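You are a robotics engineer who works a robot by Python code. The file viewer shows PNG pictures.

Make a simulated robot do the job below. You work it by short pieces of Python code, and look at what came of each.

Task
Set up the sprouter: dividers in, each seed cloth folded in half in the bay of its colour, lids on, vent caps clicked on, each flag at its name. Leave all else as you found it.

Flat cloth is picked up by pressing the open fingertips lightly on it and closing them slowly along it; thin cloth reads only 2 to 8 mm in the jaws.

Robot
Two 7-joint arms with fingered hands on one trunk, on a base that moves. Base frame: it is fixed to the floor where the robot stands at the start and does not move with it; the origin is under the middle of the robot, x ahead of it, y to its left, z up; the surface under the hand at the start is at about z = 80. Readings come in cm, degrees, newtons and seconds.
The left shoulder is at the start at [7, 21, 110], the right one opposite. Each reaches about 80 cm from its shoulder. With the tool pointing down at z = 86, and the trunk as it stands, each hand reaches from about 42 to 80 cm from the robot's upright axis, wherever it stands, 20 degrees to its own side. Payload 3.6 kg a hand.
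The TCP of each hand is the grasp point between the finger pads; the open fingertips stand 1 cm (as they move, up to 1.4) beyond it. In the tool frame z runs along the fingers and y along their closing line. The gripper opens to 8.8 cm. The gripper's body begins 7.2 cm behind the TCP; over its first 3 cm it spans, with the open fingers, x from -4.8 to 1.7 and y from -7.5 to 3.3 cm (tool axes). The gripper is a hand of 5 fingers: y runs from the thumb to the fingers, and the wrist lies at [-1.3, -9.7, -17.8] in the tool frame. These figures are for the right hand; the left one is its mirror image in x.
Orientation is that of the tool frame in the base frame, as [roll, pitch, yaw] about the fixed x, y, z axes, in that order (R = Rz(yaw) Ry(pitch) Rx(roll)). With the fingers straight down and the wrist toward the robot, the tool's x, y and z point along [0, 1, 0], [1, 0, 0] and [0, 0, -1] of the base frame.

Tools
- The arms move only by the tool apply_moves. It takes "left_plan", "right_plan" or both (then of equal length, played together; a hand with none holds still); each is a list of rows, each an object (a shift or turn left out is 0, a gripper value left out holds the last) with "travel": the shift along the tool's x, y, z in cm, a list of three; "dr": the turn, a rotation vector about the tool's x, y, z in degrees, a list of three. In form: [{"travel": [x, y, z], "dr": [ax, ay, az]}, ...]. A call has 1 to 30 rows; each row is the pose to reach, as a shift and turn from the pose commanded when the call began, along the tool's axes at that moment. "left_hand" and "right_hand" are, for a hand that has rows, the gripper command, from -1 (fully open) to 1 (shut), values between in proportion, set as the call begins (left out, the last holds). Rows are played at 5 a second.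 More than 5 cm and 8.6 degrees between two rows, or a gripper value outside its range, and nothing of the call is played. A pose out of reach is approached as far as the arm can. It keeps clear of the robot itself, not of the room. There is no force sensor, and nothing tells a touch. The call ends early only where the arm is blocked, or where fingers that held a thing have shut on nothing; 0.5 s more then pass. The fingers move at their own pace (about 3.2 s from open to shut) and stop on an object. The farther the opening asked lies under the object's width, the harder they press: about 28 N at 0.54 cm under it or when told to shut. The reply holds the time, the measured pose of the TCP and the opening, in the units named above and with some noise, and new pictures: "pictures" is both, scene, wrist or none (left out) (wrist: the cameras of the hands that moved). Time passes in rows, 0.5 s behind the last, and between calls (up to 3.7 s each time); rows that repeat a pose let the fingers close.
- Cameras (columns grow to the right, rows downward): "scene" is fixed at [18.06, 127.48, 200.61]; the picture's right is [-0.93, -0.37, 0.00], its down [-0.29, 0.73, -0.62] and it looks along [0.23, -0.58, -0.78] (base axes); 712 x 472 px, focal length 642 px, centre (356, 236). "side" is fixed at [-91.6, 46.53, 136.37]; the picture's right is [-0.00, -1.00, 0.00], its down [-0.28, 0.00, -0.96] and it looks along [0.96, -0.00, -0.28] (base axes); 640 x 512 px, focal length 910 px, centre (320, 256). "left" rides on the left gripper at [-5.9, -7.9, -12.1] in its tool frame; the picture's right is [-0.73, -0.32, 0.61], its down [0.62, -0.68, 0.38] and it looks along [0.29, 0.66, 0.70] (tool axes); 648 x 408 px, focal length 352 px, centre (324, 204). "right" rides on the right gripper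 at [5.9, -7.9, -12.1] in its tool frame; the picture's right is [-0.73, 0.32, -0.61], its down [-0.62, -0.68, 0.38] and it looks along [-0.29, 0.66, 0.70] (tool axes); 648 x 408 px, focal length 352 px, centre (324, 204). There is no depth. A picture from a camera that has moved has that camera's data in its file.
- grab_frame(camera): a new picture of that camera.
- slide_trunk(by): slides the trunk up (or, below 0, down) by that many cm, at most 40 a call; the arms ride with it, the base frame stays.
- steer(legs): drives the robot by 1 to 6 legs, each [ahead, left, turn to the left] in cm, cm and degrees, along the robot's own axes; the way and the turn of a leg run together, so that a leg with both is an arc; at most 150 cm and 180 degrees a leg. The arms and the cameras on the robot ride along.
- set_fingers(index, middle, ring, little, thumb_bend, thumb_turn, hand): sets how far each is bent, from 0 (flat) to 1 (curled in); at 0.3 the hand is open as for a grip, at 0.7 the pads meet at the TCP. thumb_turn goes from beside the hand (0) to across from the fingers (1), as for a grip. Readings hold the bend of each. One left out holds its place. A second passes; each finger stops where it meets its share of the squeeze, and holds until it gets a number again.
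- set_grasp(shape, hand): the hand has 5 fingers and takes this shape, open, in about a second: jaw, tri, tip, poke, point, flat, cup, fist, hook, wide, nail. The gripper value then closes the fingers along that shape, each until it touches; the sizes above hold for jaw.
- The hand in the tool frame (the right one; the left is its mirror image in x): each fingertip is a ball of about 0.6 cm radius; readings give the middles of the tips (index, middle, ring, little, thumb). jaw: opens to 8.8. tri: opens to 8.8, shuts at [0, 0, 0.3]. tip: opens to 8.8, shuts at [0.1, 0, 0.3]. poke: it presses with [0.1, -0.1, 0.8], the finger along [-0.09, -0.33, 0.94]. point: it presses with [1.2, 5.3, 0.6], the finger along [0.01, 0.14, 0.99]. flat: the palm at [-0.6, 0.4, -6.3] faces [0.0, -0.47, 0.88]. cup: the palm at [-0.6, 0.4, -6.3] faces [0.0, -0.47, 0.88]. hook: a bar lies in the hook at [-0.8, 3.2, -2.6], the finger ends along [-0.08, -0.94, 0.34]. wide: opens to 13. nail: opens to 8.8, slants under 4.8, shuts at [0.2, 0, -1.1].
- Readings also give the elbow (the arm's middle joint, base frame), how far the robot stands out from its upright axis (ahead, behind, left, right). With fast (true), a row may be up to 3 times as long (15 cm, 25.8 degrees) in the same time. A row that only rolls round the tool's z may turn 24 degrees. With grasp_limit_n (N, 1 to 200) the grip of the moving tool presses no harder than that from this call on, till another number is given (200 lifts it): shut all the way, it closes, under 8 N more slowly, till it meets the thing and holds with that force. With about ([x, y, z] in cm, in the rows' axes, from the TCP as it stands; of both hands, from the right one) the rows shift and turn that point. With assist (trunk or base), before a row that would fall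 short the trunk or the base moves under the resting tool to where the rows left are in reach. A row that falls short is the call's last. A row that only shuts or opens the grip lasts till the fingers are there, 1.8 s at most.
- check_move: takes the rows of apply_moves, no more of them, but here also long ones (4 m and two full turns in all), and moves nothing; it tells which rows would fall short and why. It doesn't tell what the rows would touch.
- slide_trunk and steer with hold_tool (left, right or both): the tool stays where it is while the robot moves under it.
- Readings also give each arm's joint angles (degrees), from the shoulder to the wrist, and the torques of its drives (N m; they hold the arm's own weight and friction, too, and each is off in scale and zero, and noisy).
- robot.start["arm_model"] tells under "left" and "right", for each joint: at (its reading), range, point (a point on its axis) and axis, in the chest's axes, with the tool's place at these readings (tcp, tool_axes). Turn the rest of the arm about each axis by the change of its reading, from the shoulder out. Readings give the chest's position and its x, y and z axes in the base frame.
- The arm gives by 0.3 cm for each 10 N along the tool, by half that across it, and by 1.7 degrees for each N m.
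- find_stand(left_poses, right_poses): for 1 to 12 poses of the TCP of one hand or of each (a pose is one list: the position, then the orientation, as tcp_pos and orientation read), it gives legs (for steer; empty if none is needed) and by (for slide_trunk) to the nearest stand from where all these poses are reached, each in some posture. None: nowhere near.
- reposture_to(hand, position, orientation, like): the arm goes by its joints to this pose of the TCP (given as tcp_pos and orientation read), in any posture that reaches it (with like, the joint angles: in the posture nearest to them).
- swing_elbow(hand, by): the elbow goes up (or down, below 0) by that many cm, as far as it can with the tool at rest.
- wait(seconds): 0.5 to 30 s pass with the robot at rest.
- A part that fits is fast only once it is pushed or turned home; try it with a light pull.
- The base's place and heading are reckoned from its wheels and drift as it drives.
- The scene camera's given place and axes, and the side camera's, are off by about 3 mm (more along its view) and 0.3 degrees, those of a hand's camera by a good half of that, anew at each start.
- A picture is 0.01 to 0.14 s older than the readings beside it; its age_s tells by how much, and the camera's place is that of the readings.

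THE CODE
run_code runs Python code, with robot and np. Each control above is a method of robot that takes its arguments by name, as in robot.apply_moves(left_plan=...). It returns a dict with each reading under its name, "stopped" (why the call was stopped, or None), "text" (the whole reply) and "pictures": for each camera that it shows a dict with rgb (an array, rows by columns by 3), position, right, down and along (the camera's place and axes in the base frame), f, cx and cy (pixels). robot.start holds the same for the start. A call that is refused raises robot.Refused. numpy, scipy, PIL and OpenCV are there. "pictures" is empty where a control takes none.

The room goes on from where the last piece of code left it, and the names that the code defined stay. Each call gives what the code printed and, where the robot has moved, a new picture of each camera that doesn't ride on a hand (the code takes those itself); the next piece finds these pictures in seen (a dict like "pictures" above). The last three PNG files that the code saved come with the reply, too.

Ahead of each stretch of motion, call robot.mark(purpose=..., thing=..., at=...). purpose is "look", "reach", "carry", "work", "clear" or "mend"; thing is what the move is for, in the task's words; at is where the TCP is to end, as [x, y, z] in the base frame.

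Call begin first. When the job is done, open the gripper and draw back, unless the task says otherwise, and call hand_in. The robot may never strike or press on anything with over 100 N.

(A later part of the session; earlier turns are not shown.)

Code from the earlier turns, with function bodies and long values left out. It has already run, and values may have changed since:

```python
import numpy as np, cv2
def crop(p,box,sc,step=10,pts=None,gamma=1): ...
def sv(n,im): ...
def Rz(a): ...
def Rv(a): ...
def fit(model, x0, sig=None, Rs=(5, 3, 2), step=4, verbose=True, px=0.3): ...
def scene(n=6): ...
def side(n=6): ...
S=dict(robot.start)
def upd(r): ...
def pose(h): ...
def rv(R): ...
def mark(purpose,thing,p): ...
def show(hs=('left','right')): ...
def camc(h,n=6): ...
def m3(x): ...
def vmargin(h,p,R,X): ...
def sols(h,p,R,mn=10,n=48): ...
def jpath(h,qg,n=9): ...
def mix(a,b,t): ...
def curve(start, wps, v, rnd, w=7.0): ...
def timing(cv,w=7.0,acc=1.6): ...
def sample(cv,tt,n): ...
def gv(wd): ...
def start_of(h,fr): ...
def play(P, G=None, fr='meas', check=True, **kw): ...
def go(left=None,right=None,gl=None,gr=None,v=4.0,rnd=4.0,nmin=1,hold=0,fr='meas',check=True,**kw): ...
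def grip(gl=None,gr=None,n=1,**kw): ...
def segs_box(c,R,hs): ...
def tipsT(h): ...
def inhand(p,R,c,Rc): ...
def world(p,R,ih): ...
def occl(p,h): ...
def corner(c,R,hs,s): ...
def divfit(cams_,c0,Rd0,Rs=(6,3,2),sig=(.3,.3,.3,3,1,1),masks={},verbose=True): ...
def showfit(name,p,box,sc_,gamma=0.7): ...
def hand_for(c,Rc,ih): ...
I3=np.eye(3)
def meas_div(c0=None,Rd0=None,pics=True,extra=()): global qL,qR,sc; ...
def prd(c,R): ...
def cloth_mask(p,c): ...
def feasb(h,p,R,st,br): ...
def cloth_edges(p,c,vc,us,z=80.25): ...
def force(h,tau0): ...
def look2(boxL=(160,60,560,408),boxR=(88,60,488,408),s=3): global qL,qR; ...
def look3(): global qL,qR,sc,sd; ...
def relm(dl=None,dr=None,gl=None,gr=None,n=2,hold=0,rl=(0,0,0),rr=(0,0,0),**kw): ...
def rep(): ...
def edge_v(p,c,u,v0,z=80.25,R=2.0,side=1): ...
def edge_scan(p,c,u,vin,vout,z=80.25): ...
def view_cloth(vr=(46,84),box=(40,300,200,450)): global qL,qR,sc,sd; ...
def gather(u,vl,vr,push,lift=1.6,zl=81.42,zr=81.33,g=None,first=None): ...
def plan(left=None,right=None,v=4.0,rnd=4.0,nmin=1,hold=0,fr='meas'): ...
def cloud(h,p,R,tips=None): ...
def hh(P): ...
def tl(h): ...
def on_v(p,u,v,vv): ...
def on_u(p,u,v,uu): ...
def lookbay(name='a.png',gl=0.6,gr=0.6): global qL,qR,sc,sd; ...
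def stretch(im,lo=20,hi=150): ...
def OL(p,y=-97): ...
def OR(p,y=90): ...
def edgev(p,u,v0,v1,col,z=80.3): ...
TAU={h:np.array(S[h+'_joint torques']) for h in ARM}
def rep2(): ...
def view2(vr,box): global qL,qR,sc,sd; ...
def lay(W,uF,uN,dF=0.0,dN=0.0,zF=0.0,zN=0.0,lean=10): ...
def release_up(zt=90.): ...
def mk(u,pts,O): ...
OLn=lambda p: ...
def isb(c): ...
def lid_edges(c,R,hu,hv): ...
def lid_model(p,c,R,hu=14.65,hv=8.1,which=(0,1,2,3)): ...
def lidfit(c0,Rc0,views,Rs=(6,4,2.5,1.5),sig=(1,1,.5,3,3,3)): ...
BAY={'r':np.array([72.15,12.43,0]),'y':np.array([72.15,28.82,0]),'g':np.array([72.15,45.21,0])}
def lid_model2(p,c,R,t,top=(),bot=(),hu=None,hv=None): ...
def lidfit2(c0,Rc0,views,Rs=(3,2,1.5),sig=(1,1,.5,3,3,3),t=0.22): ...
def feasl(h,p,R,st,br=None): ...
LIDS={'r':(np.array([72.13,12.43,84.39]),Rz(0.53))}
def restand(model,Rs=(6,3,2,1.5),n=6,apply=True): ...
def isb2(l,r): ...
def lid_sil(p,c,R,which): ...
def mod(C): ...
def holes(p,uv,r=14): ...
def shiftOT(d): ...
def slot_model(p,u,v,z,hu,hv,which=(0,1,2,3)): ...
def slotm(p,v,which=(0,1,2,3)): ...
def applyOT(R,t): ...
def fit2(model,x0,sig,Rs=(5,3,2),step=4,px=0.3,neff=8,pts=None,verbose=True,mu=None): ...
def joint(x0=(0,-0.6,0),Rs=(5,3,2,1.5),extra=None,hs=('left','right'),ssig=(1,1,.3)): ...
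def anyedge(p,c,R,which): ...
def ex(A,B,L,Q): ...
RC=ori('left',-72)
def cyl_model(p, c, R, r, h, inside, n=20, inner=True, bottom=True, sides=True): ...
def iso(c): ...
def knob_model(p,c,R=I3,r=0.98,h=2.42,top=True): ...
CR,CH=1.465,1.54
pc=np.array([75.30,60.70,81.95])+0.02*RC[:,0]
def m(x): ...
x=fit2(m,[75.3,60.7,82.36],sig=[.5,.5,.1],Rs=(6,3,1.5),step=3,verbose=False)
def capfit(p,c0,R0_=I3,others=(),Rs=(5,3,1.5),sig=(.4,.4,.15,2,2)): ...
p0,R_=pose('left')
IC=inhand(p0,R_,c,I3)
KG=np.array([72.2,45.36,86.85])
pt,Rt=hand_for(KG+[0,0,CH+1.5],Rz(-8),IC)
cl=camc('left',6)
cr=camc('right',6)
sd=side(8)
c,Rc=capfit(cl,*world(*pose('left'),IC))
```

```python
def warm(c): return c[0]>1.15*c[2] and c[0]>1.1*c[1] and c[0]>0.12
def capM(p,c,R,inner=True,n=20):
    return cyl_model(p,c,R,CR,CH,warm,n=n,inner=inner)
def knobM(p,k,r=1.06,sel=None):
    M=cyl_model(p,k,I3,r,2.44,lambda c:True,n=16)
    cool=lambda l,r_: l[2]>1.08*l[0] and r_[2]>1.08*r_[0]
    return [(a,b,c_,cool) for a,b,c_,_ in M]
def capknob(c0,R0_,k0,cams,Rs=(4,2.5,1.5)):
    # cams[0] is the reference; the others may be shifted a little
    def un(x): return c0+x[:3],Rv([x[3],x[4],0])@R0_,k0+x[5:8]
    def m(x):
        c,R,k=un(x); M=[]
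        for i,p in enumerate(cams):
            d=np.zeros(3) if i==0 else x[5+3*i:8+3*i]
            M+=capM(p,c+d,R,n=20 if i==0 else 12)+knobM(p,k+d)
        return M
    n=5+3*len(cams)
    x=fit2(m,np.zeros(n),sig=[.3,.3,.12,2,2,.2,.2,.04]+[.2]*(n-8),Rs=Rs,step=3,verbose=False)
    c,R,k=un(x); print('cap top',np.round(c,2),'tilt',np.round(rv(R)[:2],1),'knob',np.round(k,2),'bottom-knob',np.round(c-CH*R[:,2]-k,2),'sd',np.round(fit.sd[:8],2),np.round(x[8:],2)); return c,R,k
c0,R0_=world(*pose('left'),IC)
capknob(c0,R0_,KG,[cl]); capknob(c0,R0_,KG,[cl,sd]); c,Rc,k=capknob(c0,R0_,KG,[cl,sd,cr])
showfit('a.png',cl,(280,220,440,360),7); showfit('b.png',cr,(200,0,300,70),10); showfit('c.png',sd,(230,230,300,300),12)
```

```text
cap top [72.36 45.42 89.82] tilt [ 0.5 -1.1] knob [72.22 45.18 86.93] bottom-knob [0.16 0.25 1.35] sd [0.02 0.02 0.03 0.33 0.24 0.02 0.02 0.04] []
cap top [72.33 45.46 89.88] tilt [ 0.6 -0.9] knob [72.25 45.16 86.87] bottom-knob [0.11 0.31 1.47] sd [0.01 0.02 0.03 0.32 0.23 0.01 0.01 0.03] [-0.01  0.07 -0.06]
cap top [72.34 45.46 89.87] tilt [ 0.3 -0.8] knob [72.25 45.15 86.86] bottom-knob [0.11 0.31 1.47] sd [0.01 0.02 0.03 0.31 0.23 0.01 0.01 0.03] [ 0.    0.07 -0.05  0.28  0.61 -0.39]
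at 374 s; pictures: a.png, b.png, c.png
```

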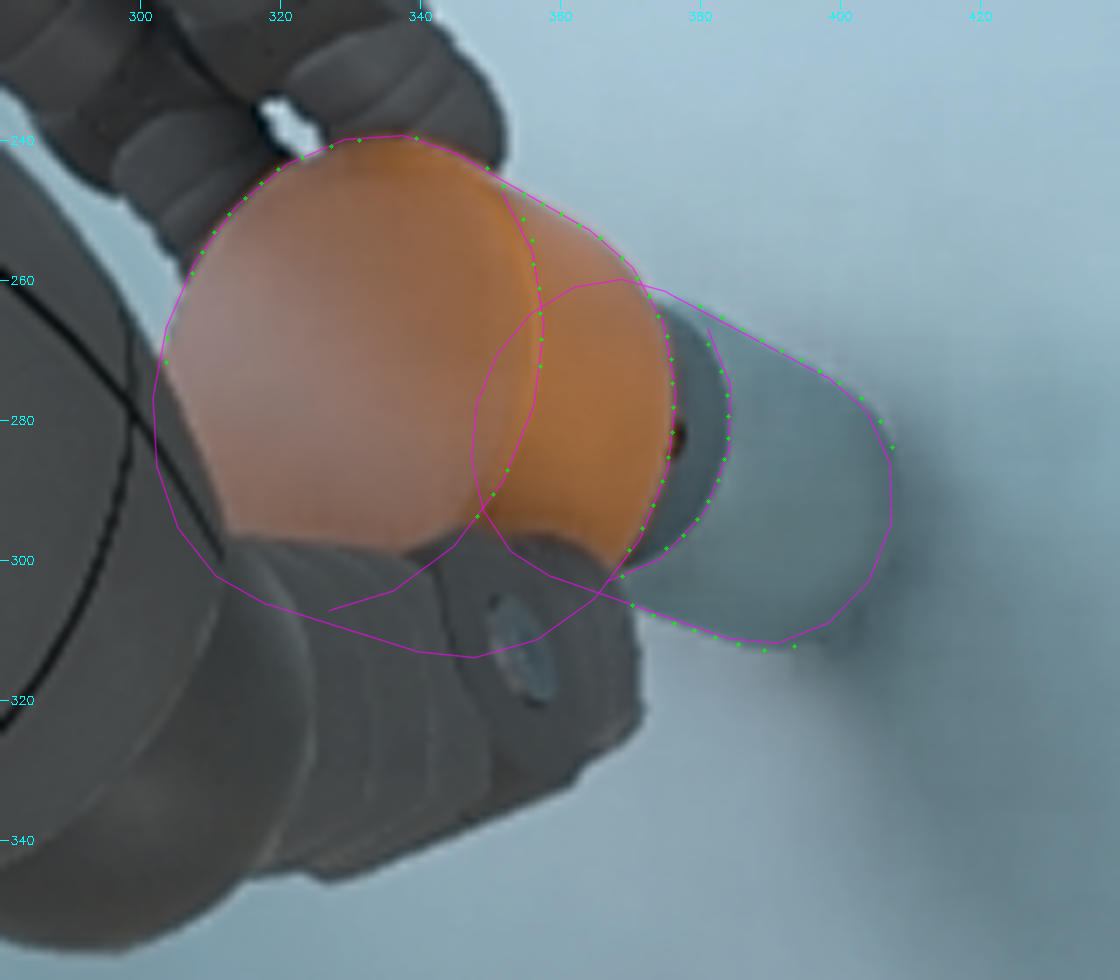

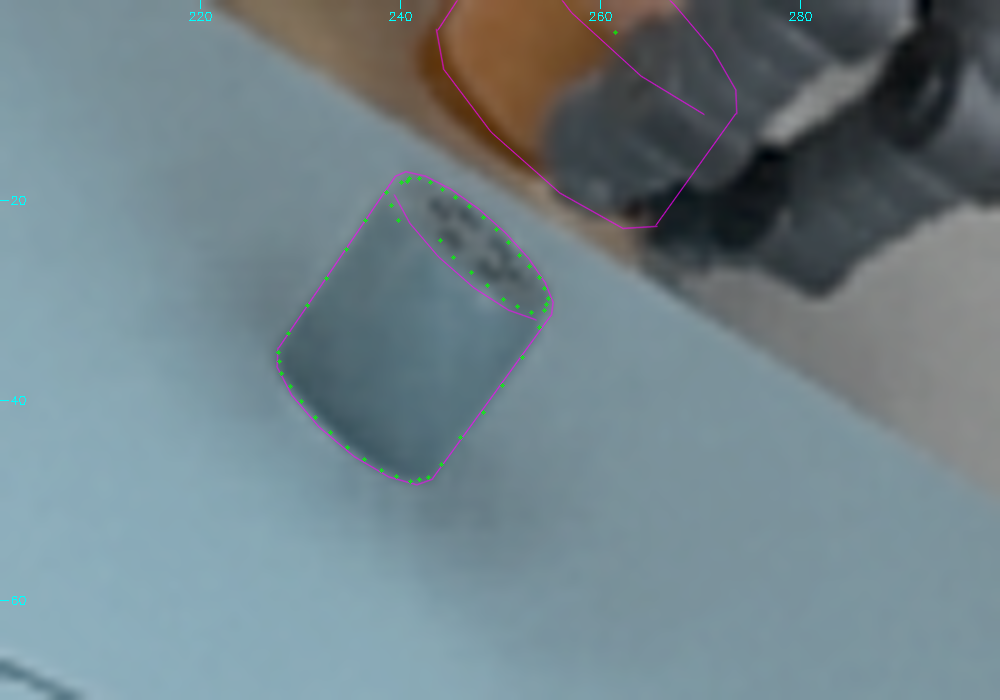

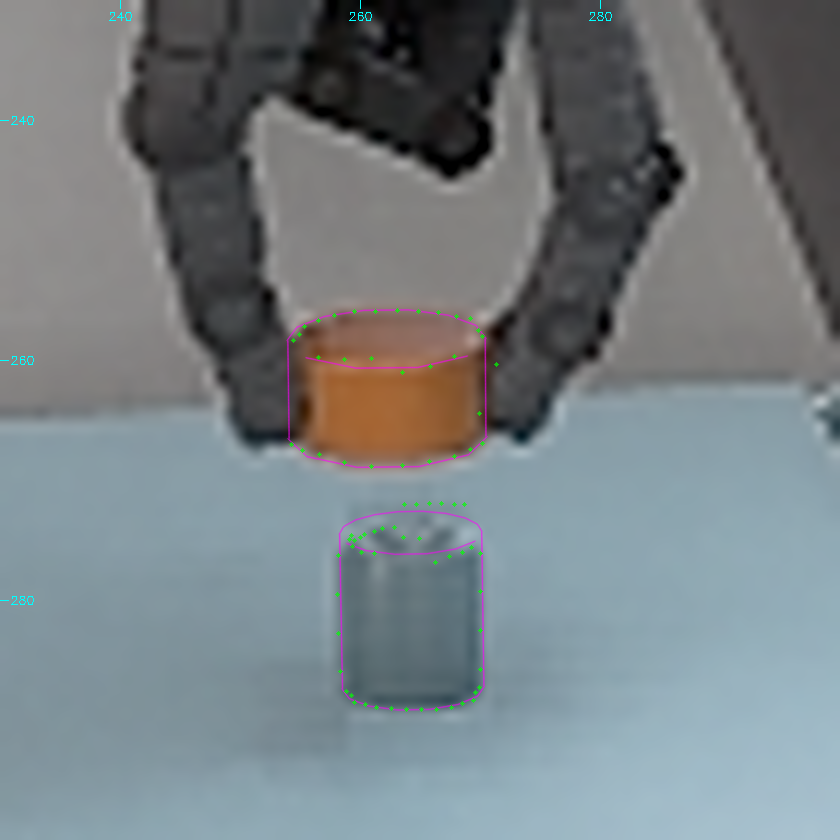

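```python
IC=inhand(*pose('left'),c,Rc)
def relpath(h,ds,**kw):
    R=pose(h)[1]; r=upd(robot.apply_moves(**{h+'_plan':[{'travel':(R.T@np.array(d,float)).tolist(),'dr':[0,0,0]} for d in ds]},**kw))
    if r['stopped']: print('STOPPED',r['stopped'])
    return r
mark('carry','vent cap',pose('left')[0]+[-.11,-.29,-1.3])
relpath('left',[(-0.08,-0.2,-0.5),(-0.11,-0.29,-1.0),(-0.11,-0.29,-1.28)])
show(('left',)); TAU['left']=np.array(S['left_joint torques'])
cl=camc('left',6); cr=camc('right',6); sd=side(8)
c0,R0_=world(*pose('left'),IC)
capknob(c0,R0_,k,[cl]); c,Rc,k=capknob(c0,R0_,k,[cl,sd,cr])
showfit('a.png',cl,(280,220,440,360),7); showfit('b.png',cr,(200,0,300,70),10); showfit('c.png',sd,(230,230,300,300),12)
```

```text
t 374.9 stopped None stand [ 19.03  36.32  -9.67 120.44]
left [72.14 45.3  88.14] y [ 0.174 -0.985  0.002] z [ 0.005 -0.001 -1.   ] w 2.02 q [70.0, 54.8, -88.7, 95.6, -80.0, 44.8, 139.8] elb [ 52.  75. 114.]
cap top [72.23 45.16 88.51] tilt [ 0.1 -1.3] knob [72.18 45.24 86.84] bottom-knob [ 0.09 -0.08  0.13] sd [0.02 0.02 0.03 0.32 0.24 0.02 0.02 0.04] []
cap top [72.21 45.19 88.55] tilt [ 0.2 -1.2] knob [72.19 45.22 86.8 ] bottom-knob [ 0.05 -0.03  0.21] sd [0.01 0.01 0.02 0.29 0.22 0.01 0.01 0.03] [ 0.11  0.04 -0.03 -0.03 -0.14  0.03]
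at 375 s; pictures: scene, side, a.png, b.png, c.png
```

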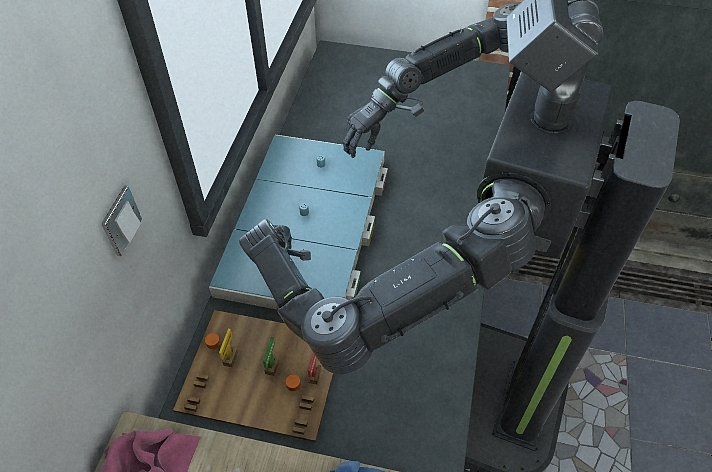

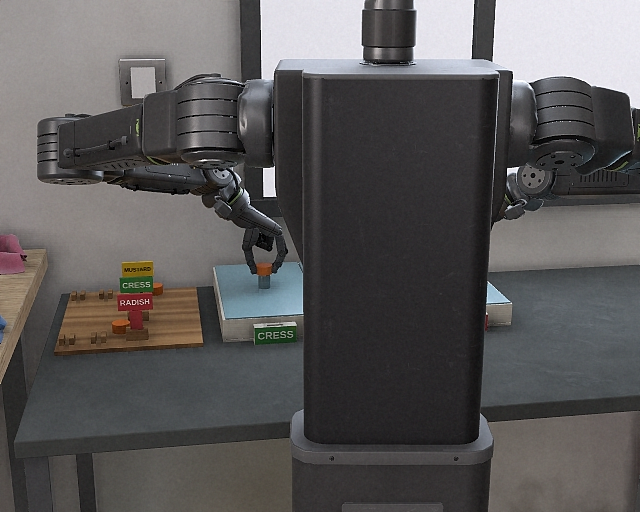

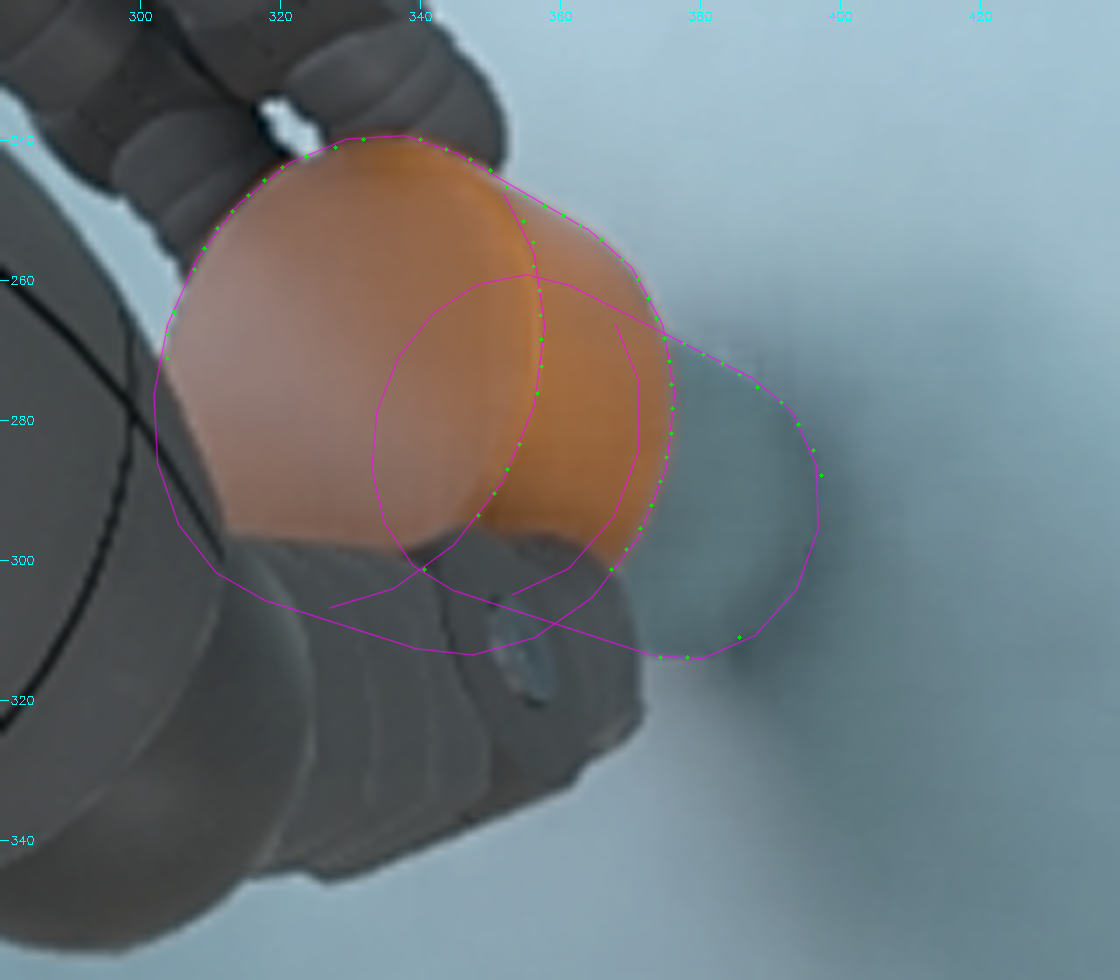

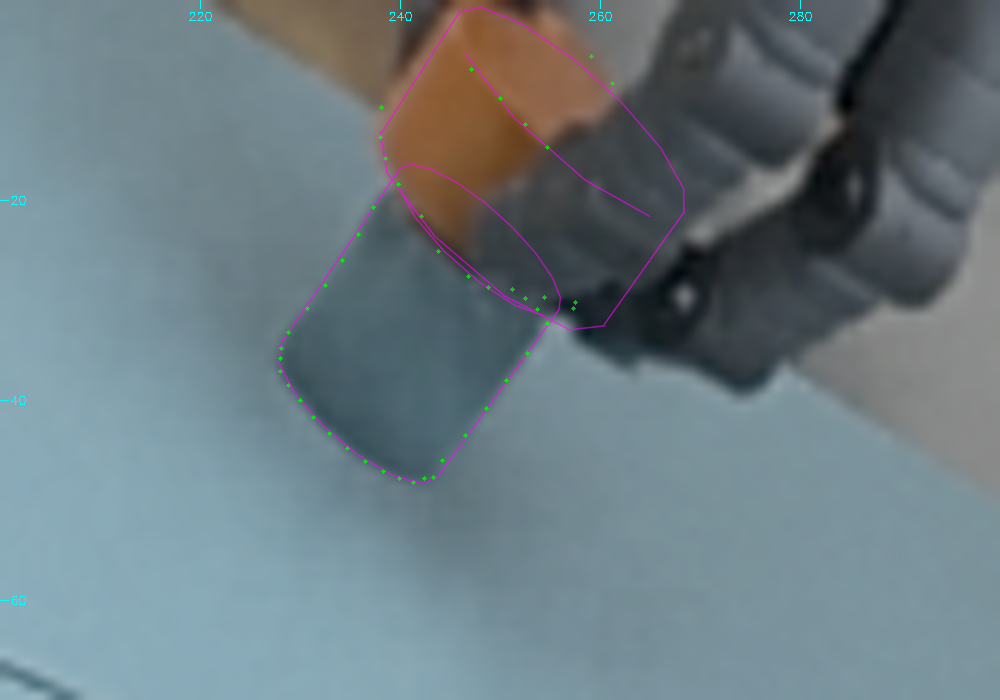

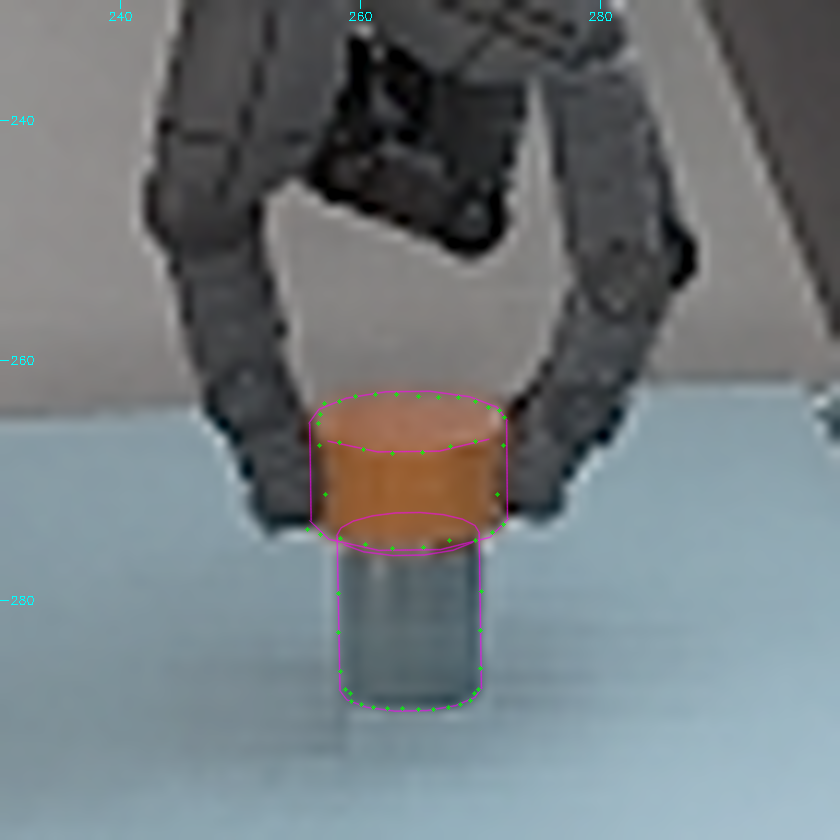

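```python
IC=inhand(*pose('left'),c,Rc); z0=pose('left')[0][2]
mark('work','vent cap',pose('left')[0]+[0,0,-1.5])
relpath('left',[(-0.04,0.02,-0.25),(-0.04,0.02,-0.55),(-0.04,0.02,-0.85),(-0.04,0.02,-1.1)])
def capstate(n=4):
    global cl,cr,sd,c,Rc
    print('tcp',np.round(pose('left')[0],2),'F',force('left',TAU['left'])[0],'w',S['left_grip_width'],np.array(S['left_fingertips'])[[0,1,4]].tolist())
    cl=camc('left',n); cr=camc('right',n); sd=side(6)
    c0,R0_=world(*pose('left'),IC)
    def m(x): return capM(cl,c0+x[:3],Rv([x[3],x[4],0])@R0_)
    x=fit2(m,np.zeros(5),sig=[.06,.06,.3,2,2],Rs=(5,3,1.5),step=3,verbose=False); c,Rc=c0+x[:3],Rv([x[3],x[4],0])@R0_
    print('cap top',np.round(c,2),'tilt',np.round(rv(Rc)[:2],1),'slip',np.round(x[:3],2))
capstate()
showfit('a.png',cl,(280,220,440,360),7); sv('c.png',crop(sd,(230,230,300,300),12))
```

```text
tcp [72.13 45.29 87.1 ] F [-0.1 -0.   0.4] w 2.02 [[-0.66, 1.49, 0.29], [0.73, 1.64, 0.29], [0.11, -1.89, 0.34]]
cap top [72.23 45.2  87.5 ] tilt [-0.1 -1. ] slip [ 0.03  0.02 -0.01]
at 376 s; pictures: scene, side, a.png, c.png
```

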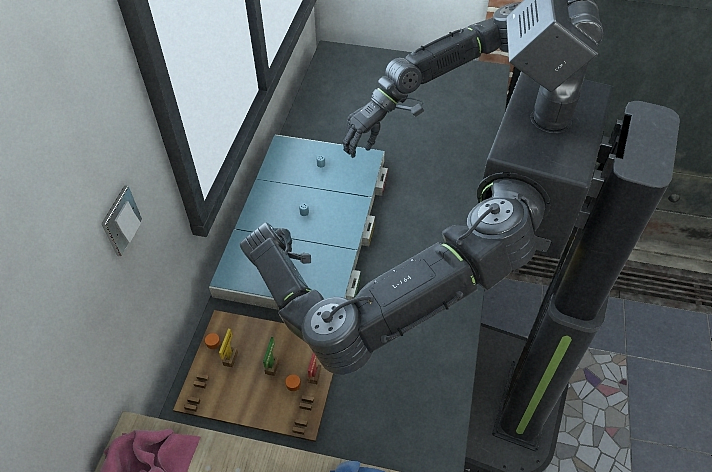

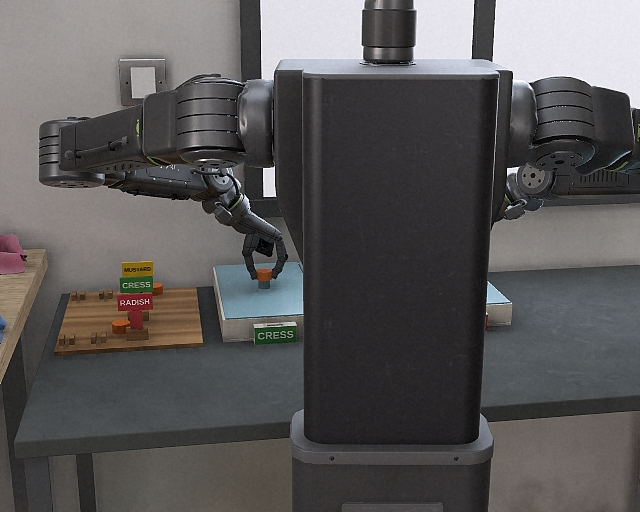

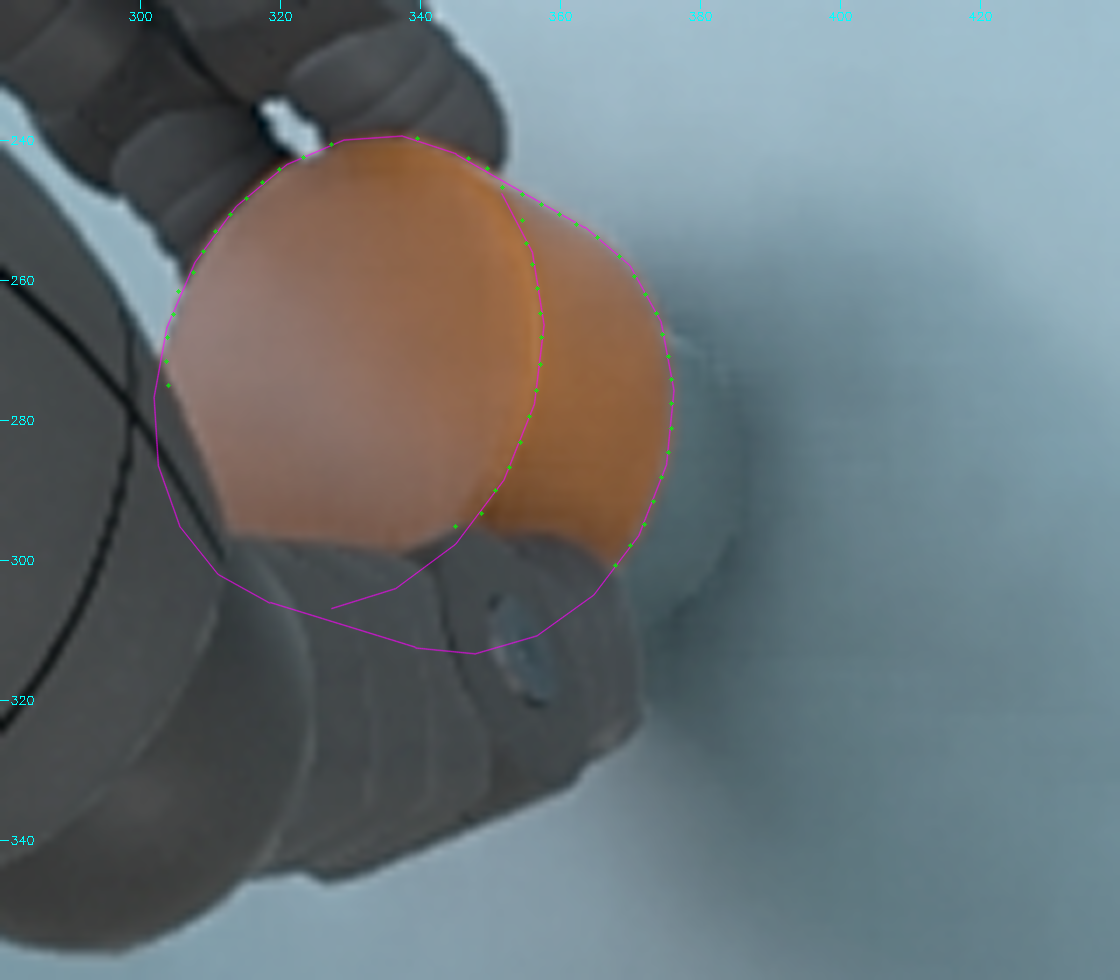

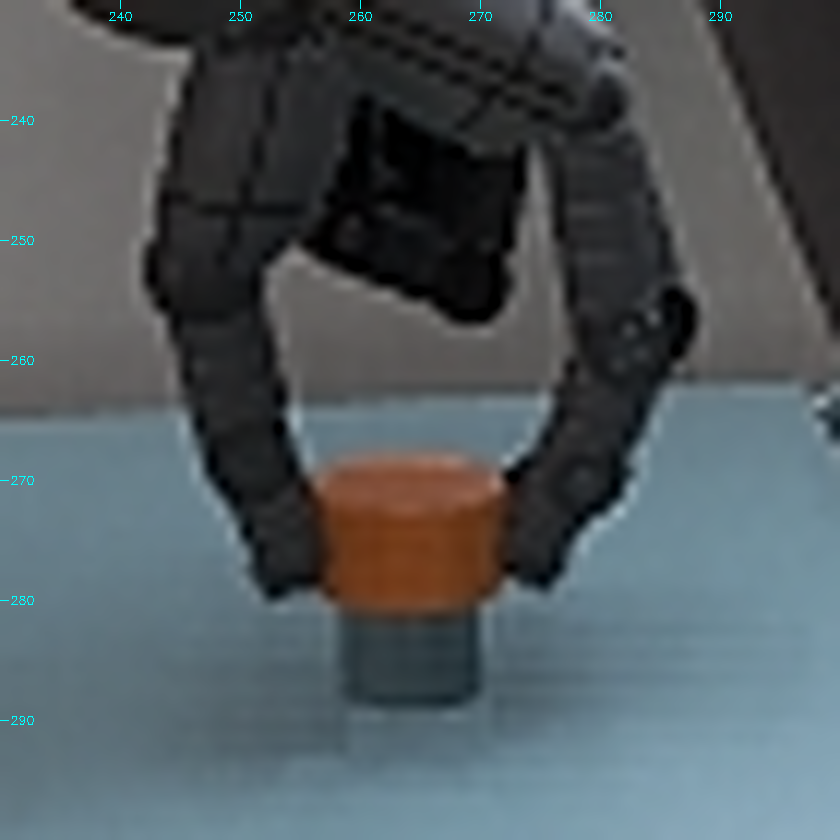

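```python
relpath('left',[(0,0,-0.2),(0,0,-0.4),(0,0,-0.6),(0,0,-0.8)])
capstate()
showfit('a.png',cl,(280,220,440,360),7); sv('c.png',crop(sd,(230,230,300,300),12))
```

```text
tcp [72.13 45.28 86.59] F [-0.5  1.3  7.2] w 2.02 [[-0.66, 1.49, 0.29], [0.73, 1.64, 0.29], [0.11, -1.89, 0.34]]
cap top [72.19 45.21 87.12] tilt [ 0.3 -1.3] slip [-0.    0.04  0.11]
at 377 s; pictures: scene, side, a.png, c.png
```

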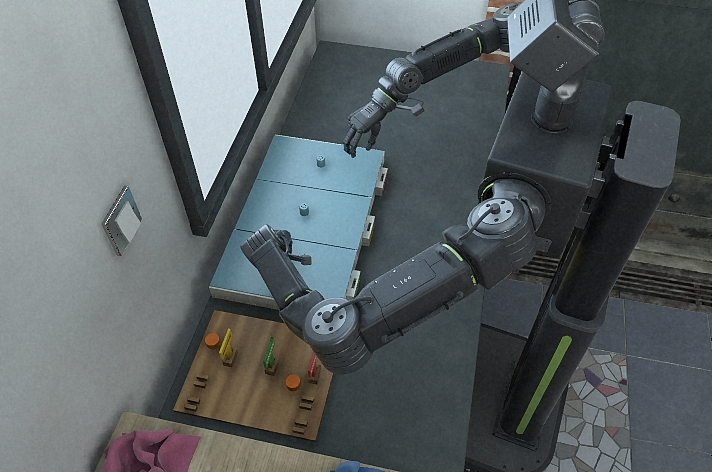

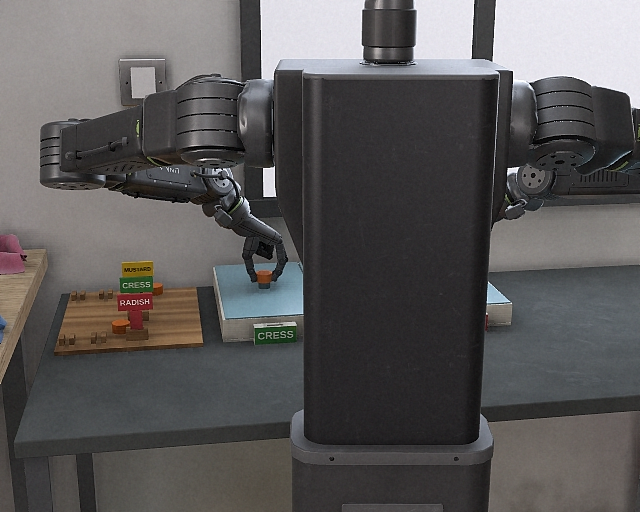

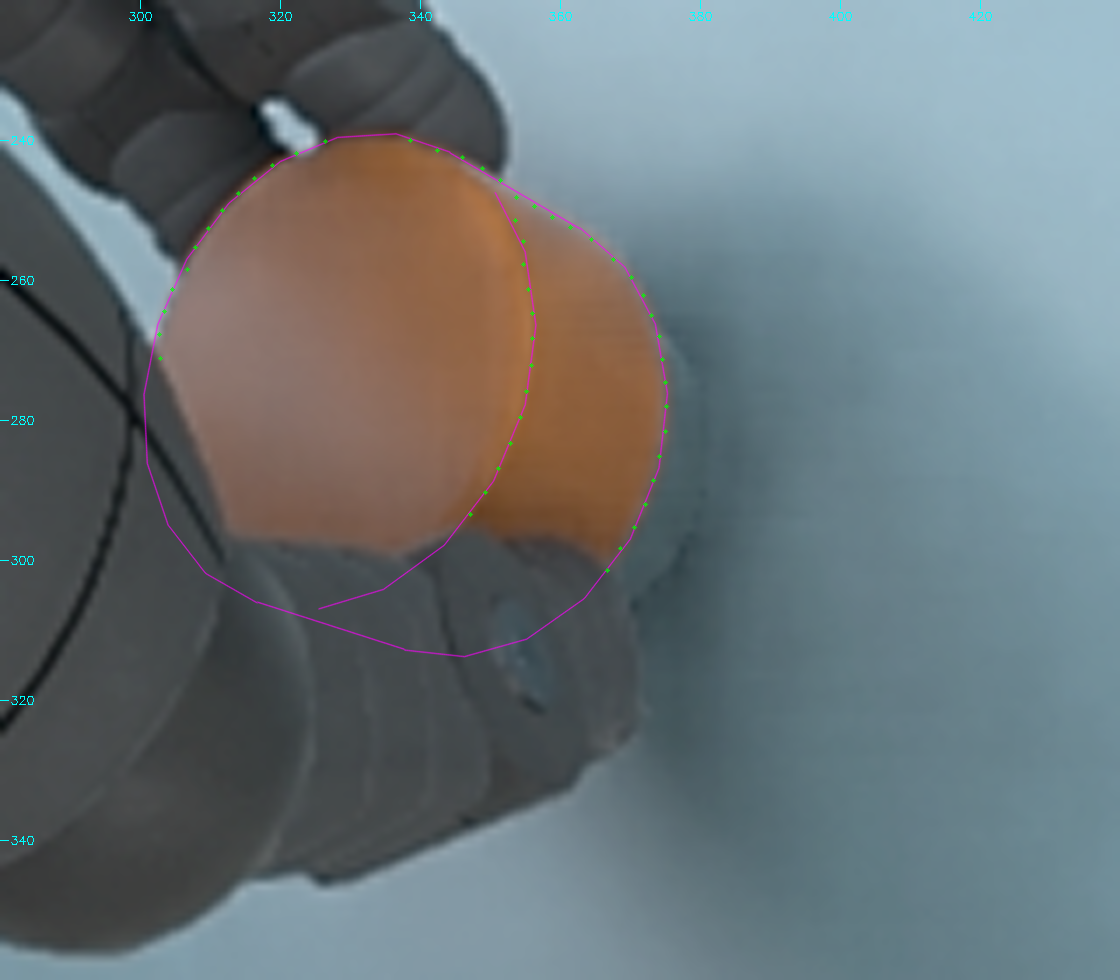

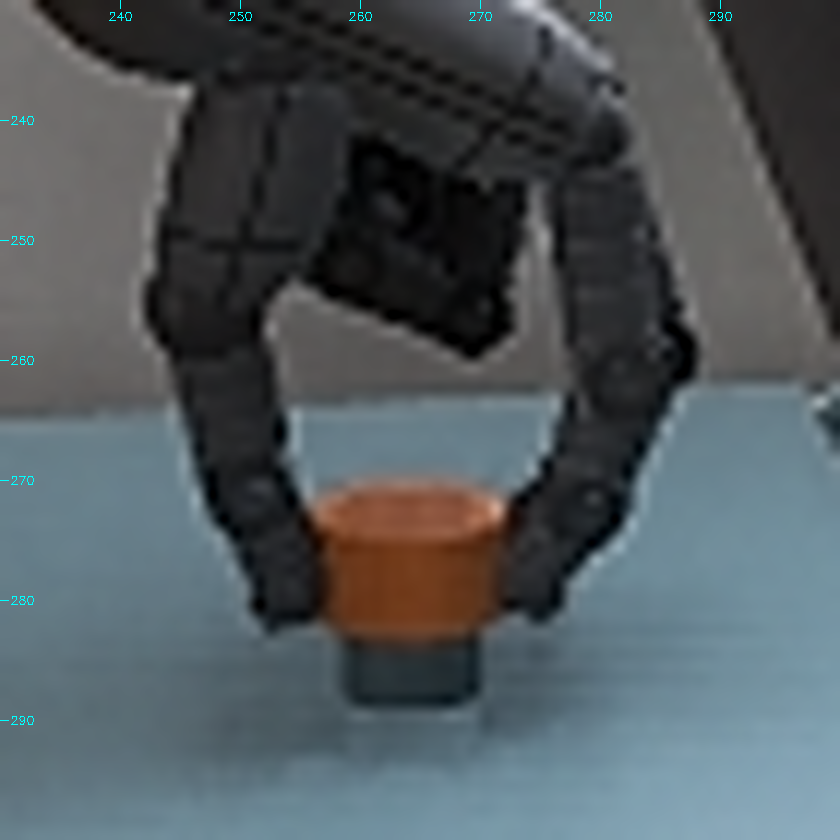

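```python
relpath('left',[(0,0,-0.15),(0,0,-0.3),(0,0,-0.45),(0,0,-0.6)],left_hand=1,grasp_limit_n=24)
capstate()
showfit('a.png',cl,(280,220,440,360),7); sv('c.png',crop(sd,(230,230,300,300),12))
```

```text
tcp [72.18 45.22 86.42] F [ 0.4  1.9 16.1] w 1.84 [[-0.76, 1.42, 0.36], [0.68, 1.49, 0.35], [0.1, -1.94, 0.18]]
cap top [72.21 45.13 87.08] tilt [ 0.1 -1.1] slip [-0.03  0.02  0.25]
at 378 s; pictures: scene, side, a.png, c.png
```

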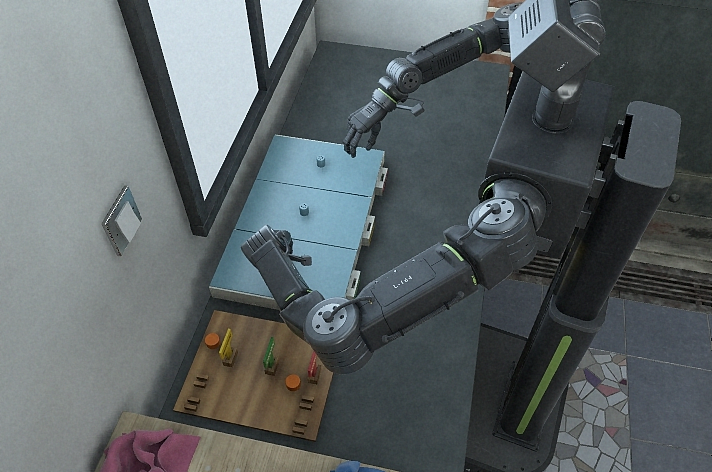

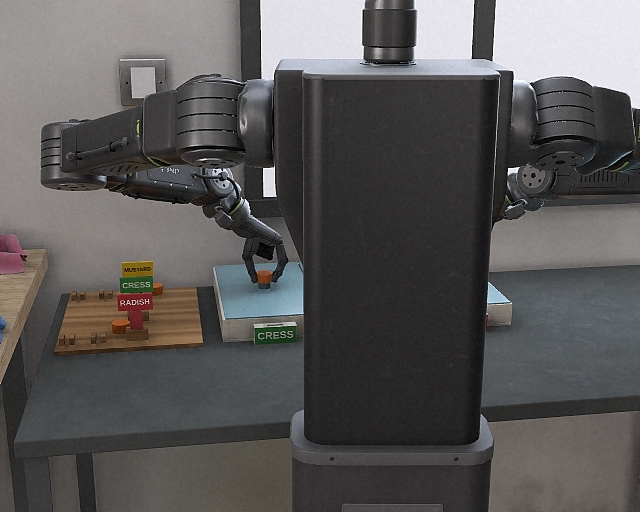

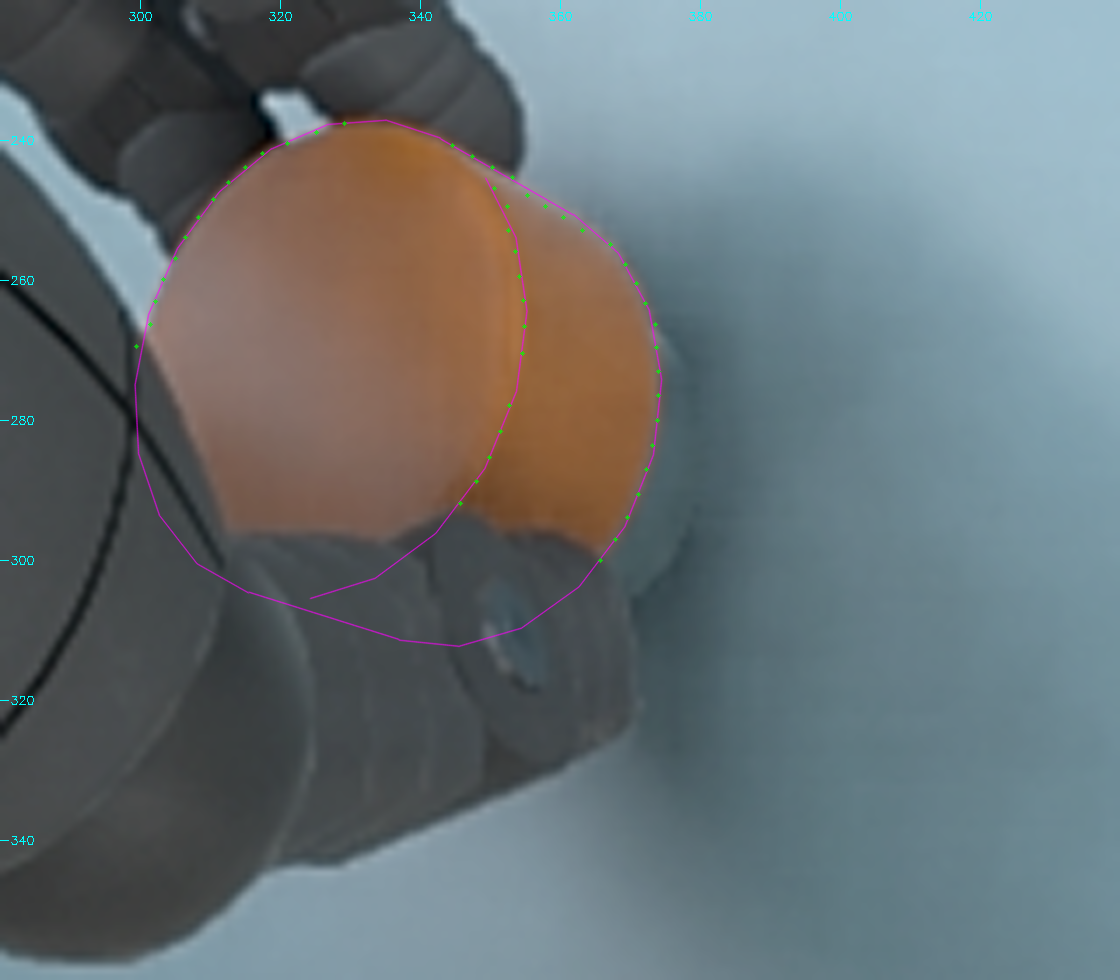

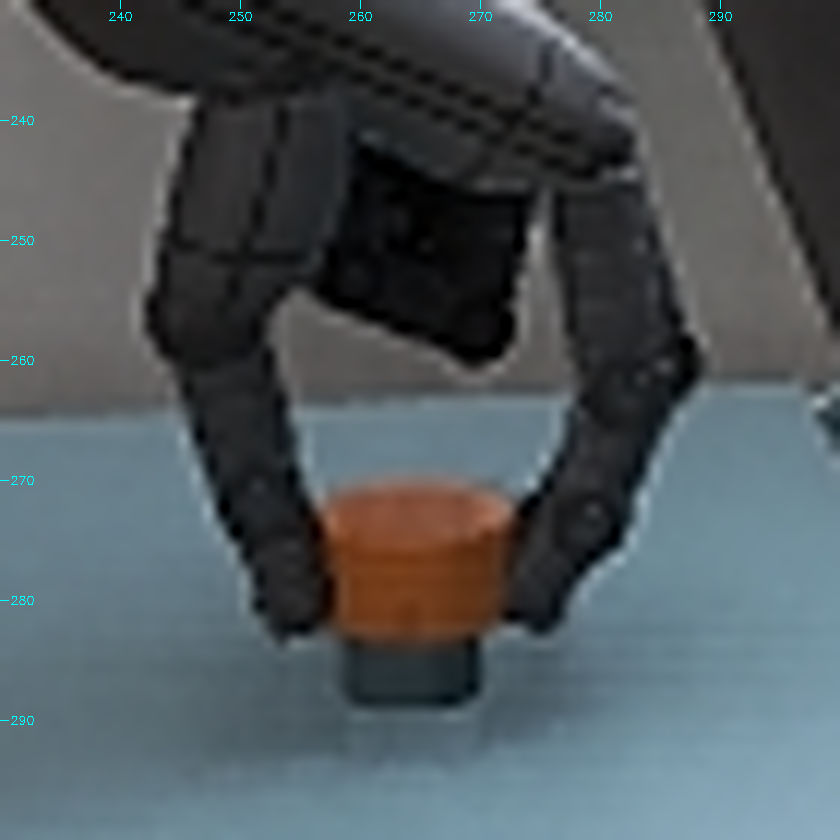

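```python
relpath('left',[(0,0,-0.2),(0,0,-0.4),(0,0,-0.55)])
capstate()
sdA=sd; crA=cr
relpath('left',[(0,0,0.5),(0,0,1.0),(0,0,1.4),(0,0,1.7),(0,0,1.9)])
capstate()
sv('a.png',np.hstack([crop(sdA,(215,255,305,335),8),crop(sd,(215,255,305,335),8)])); sv('b.png',np.hstack([crop(crA,(80,0,300,110),3.5,20),crop(cr,(80,0,300,110),3.5,20)]))
```

```text
tcp [72.19 45.18 86.14] F [-0.2  2.  22.2] w 1.91 [[-0.8, 1.27, 0.33], [0.68, 1.51, 0.21], [0.15, -1.93, 0.19]]
cap top [72.24 45.16 86.97] tilt [-0.4 -0.5] slip [-0.02  0.08  0.41]
tcp [72.14 45.3  86.98] F [ 1.  -1.4 -3.9] w 1.8 [[-0.76, 1.33, 0.29], [0.7, 1.6, 0.27], [0.19, -1.9, 0.21]]
cap top [72.22 45.2  87.57] tilt [ 2.  -1.1] slip [0.01 0.01 0.17]
at 381 s; pictures: scene, side, a.png, b.png
```

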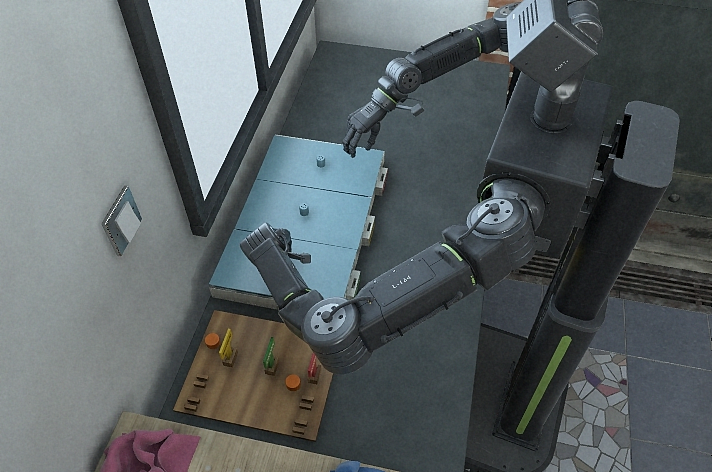

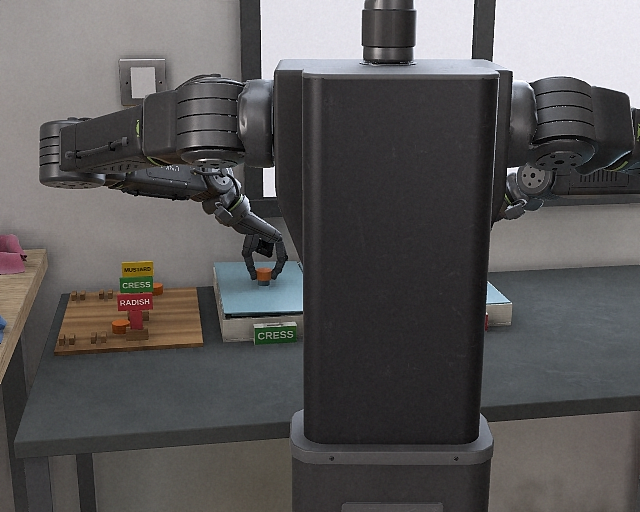

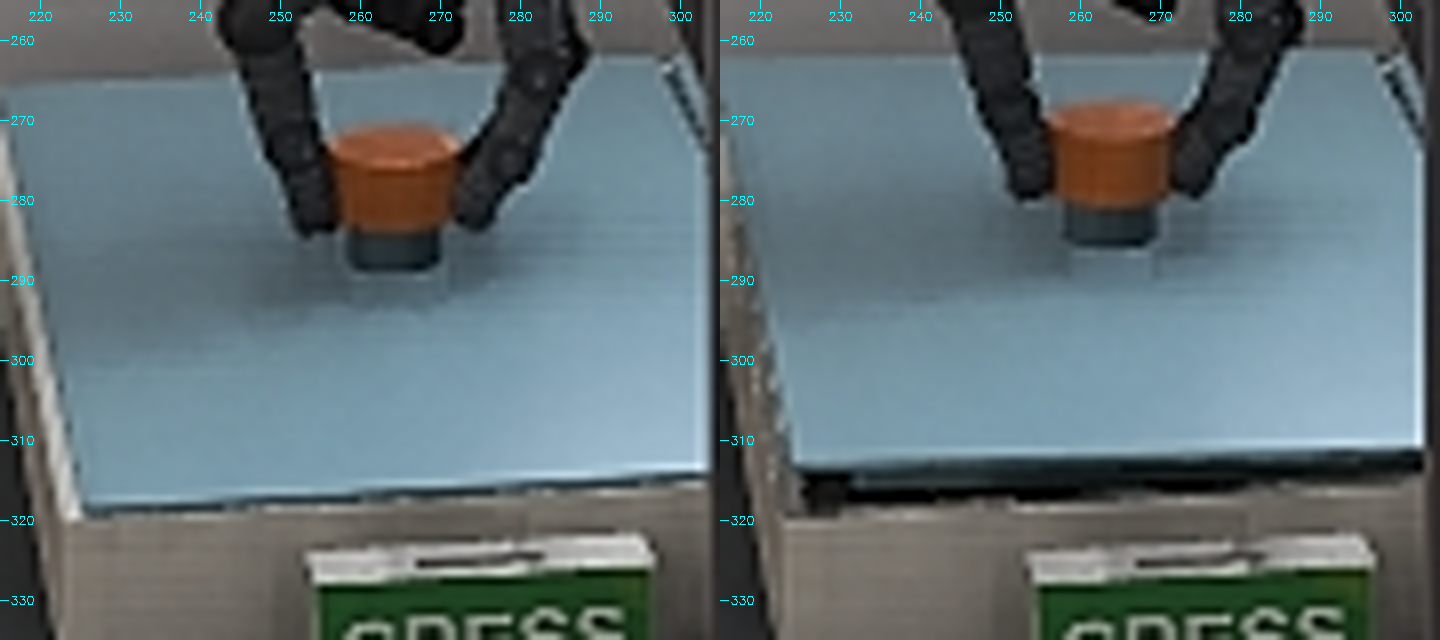

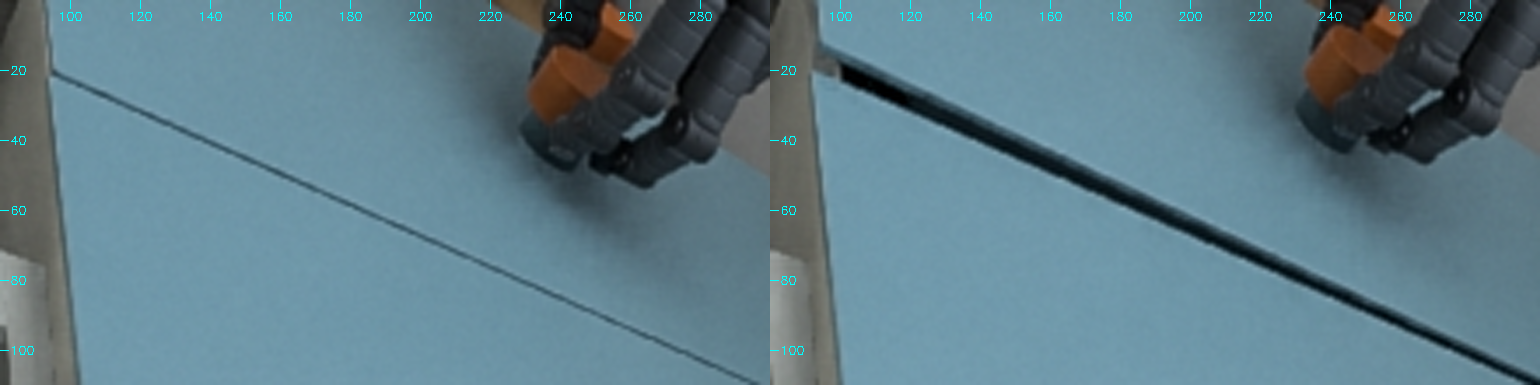

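```python
relpath('left',[(0,-0.0,-0.3),(0,-0.0,-0.6),(0,-0.0,-0.85)])
capstate(); sc=scene(6)
LIDS['y']=(np.array([72.13,28.82,84.39]),I3)
c_,R_=lidfit2(BAY['g']+[0,0,84.39],I3,[(sc,(1,2)),(sd,(1,3)),(cl,(0,3)),(cr,(0,3))],Rs=(3,2,1.5))
sv('a.png',crop(sd,(205,255,305,335),8)); sv('b.png',crop(cr,(80,0,380,150),4,20)); sv('c.png',crop(cl,(0,0,648,408),2,50))
```

```text
tcp [72.15 45.29 86.72] F [ 0.2  0.8 11.2] w 1.87 [[-0.76, 1.42, 0.32], [0.93, 1.48, 0.19], [0.19, -1.9, 0.21]]
cap top [72.27 45.22 87.48] tilt [ 1.6 -0.6] slip [0.05 0.04 0.35]
n 165 med px 0.10 x [0.061 0.066 0.4   1.79  0.053 1.384] sd [0.005 0.006 0.011 0.076 0.036 0.064]
lid [72.21 45.28 84.79] rot [1.79 0.05 1.38]
at 382 s; pictures: scene, side, a.png, b.png, c.png
```

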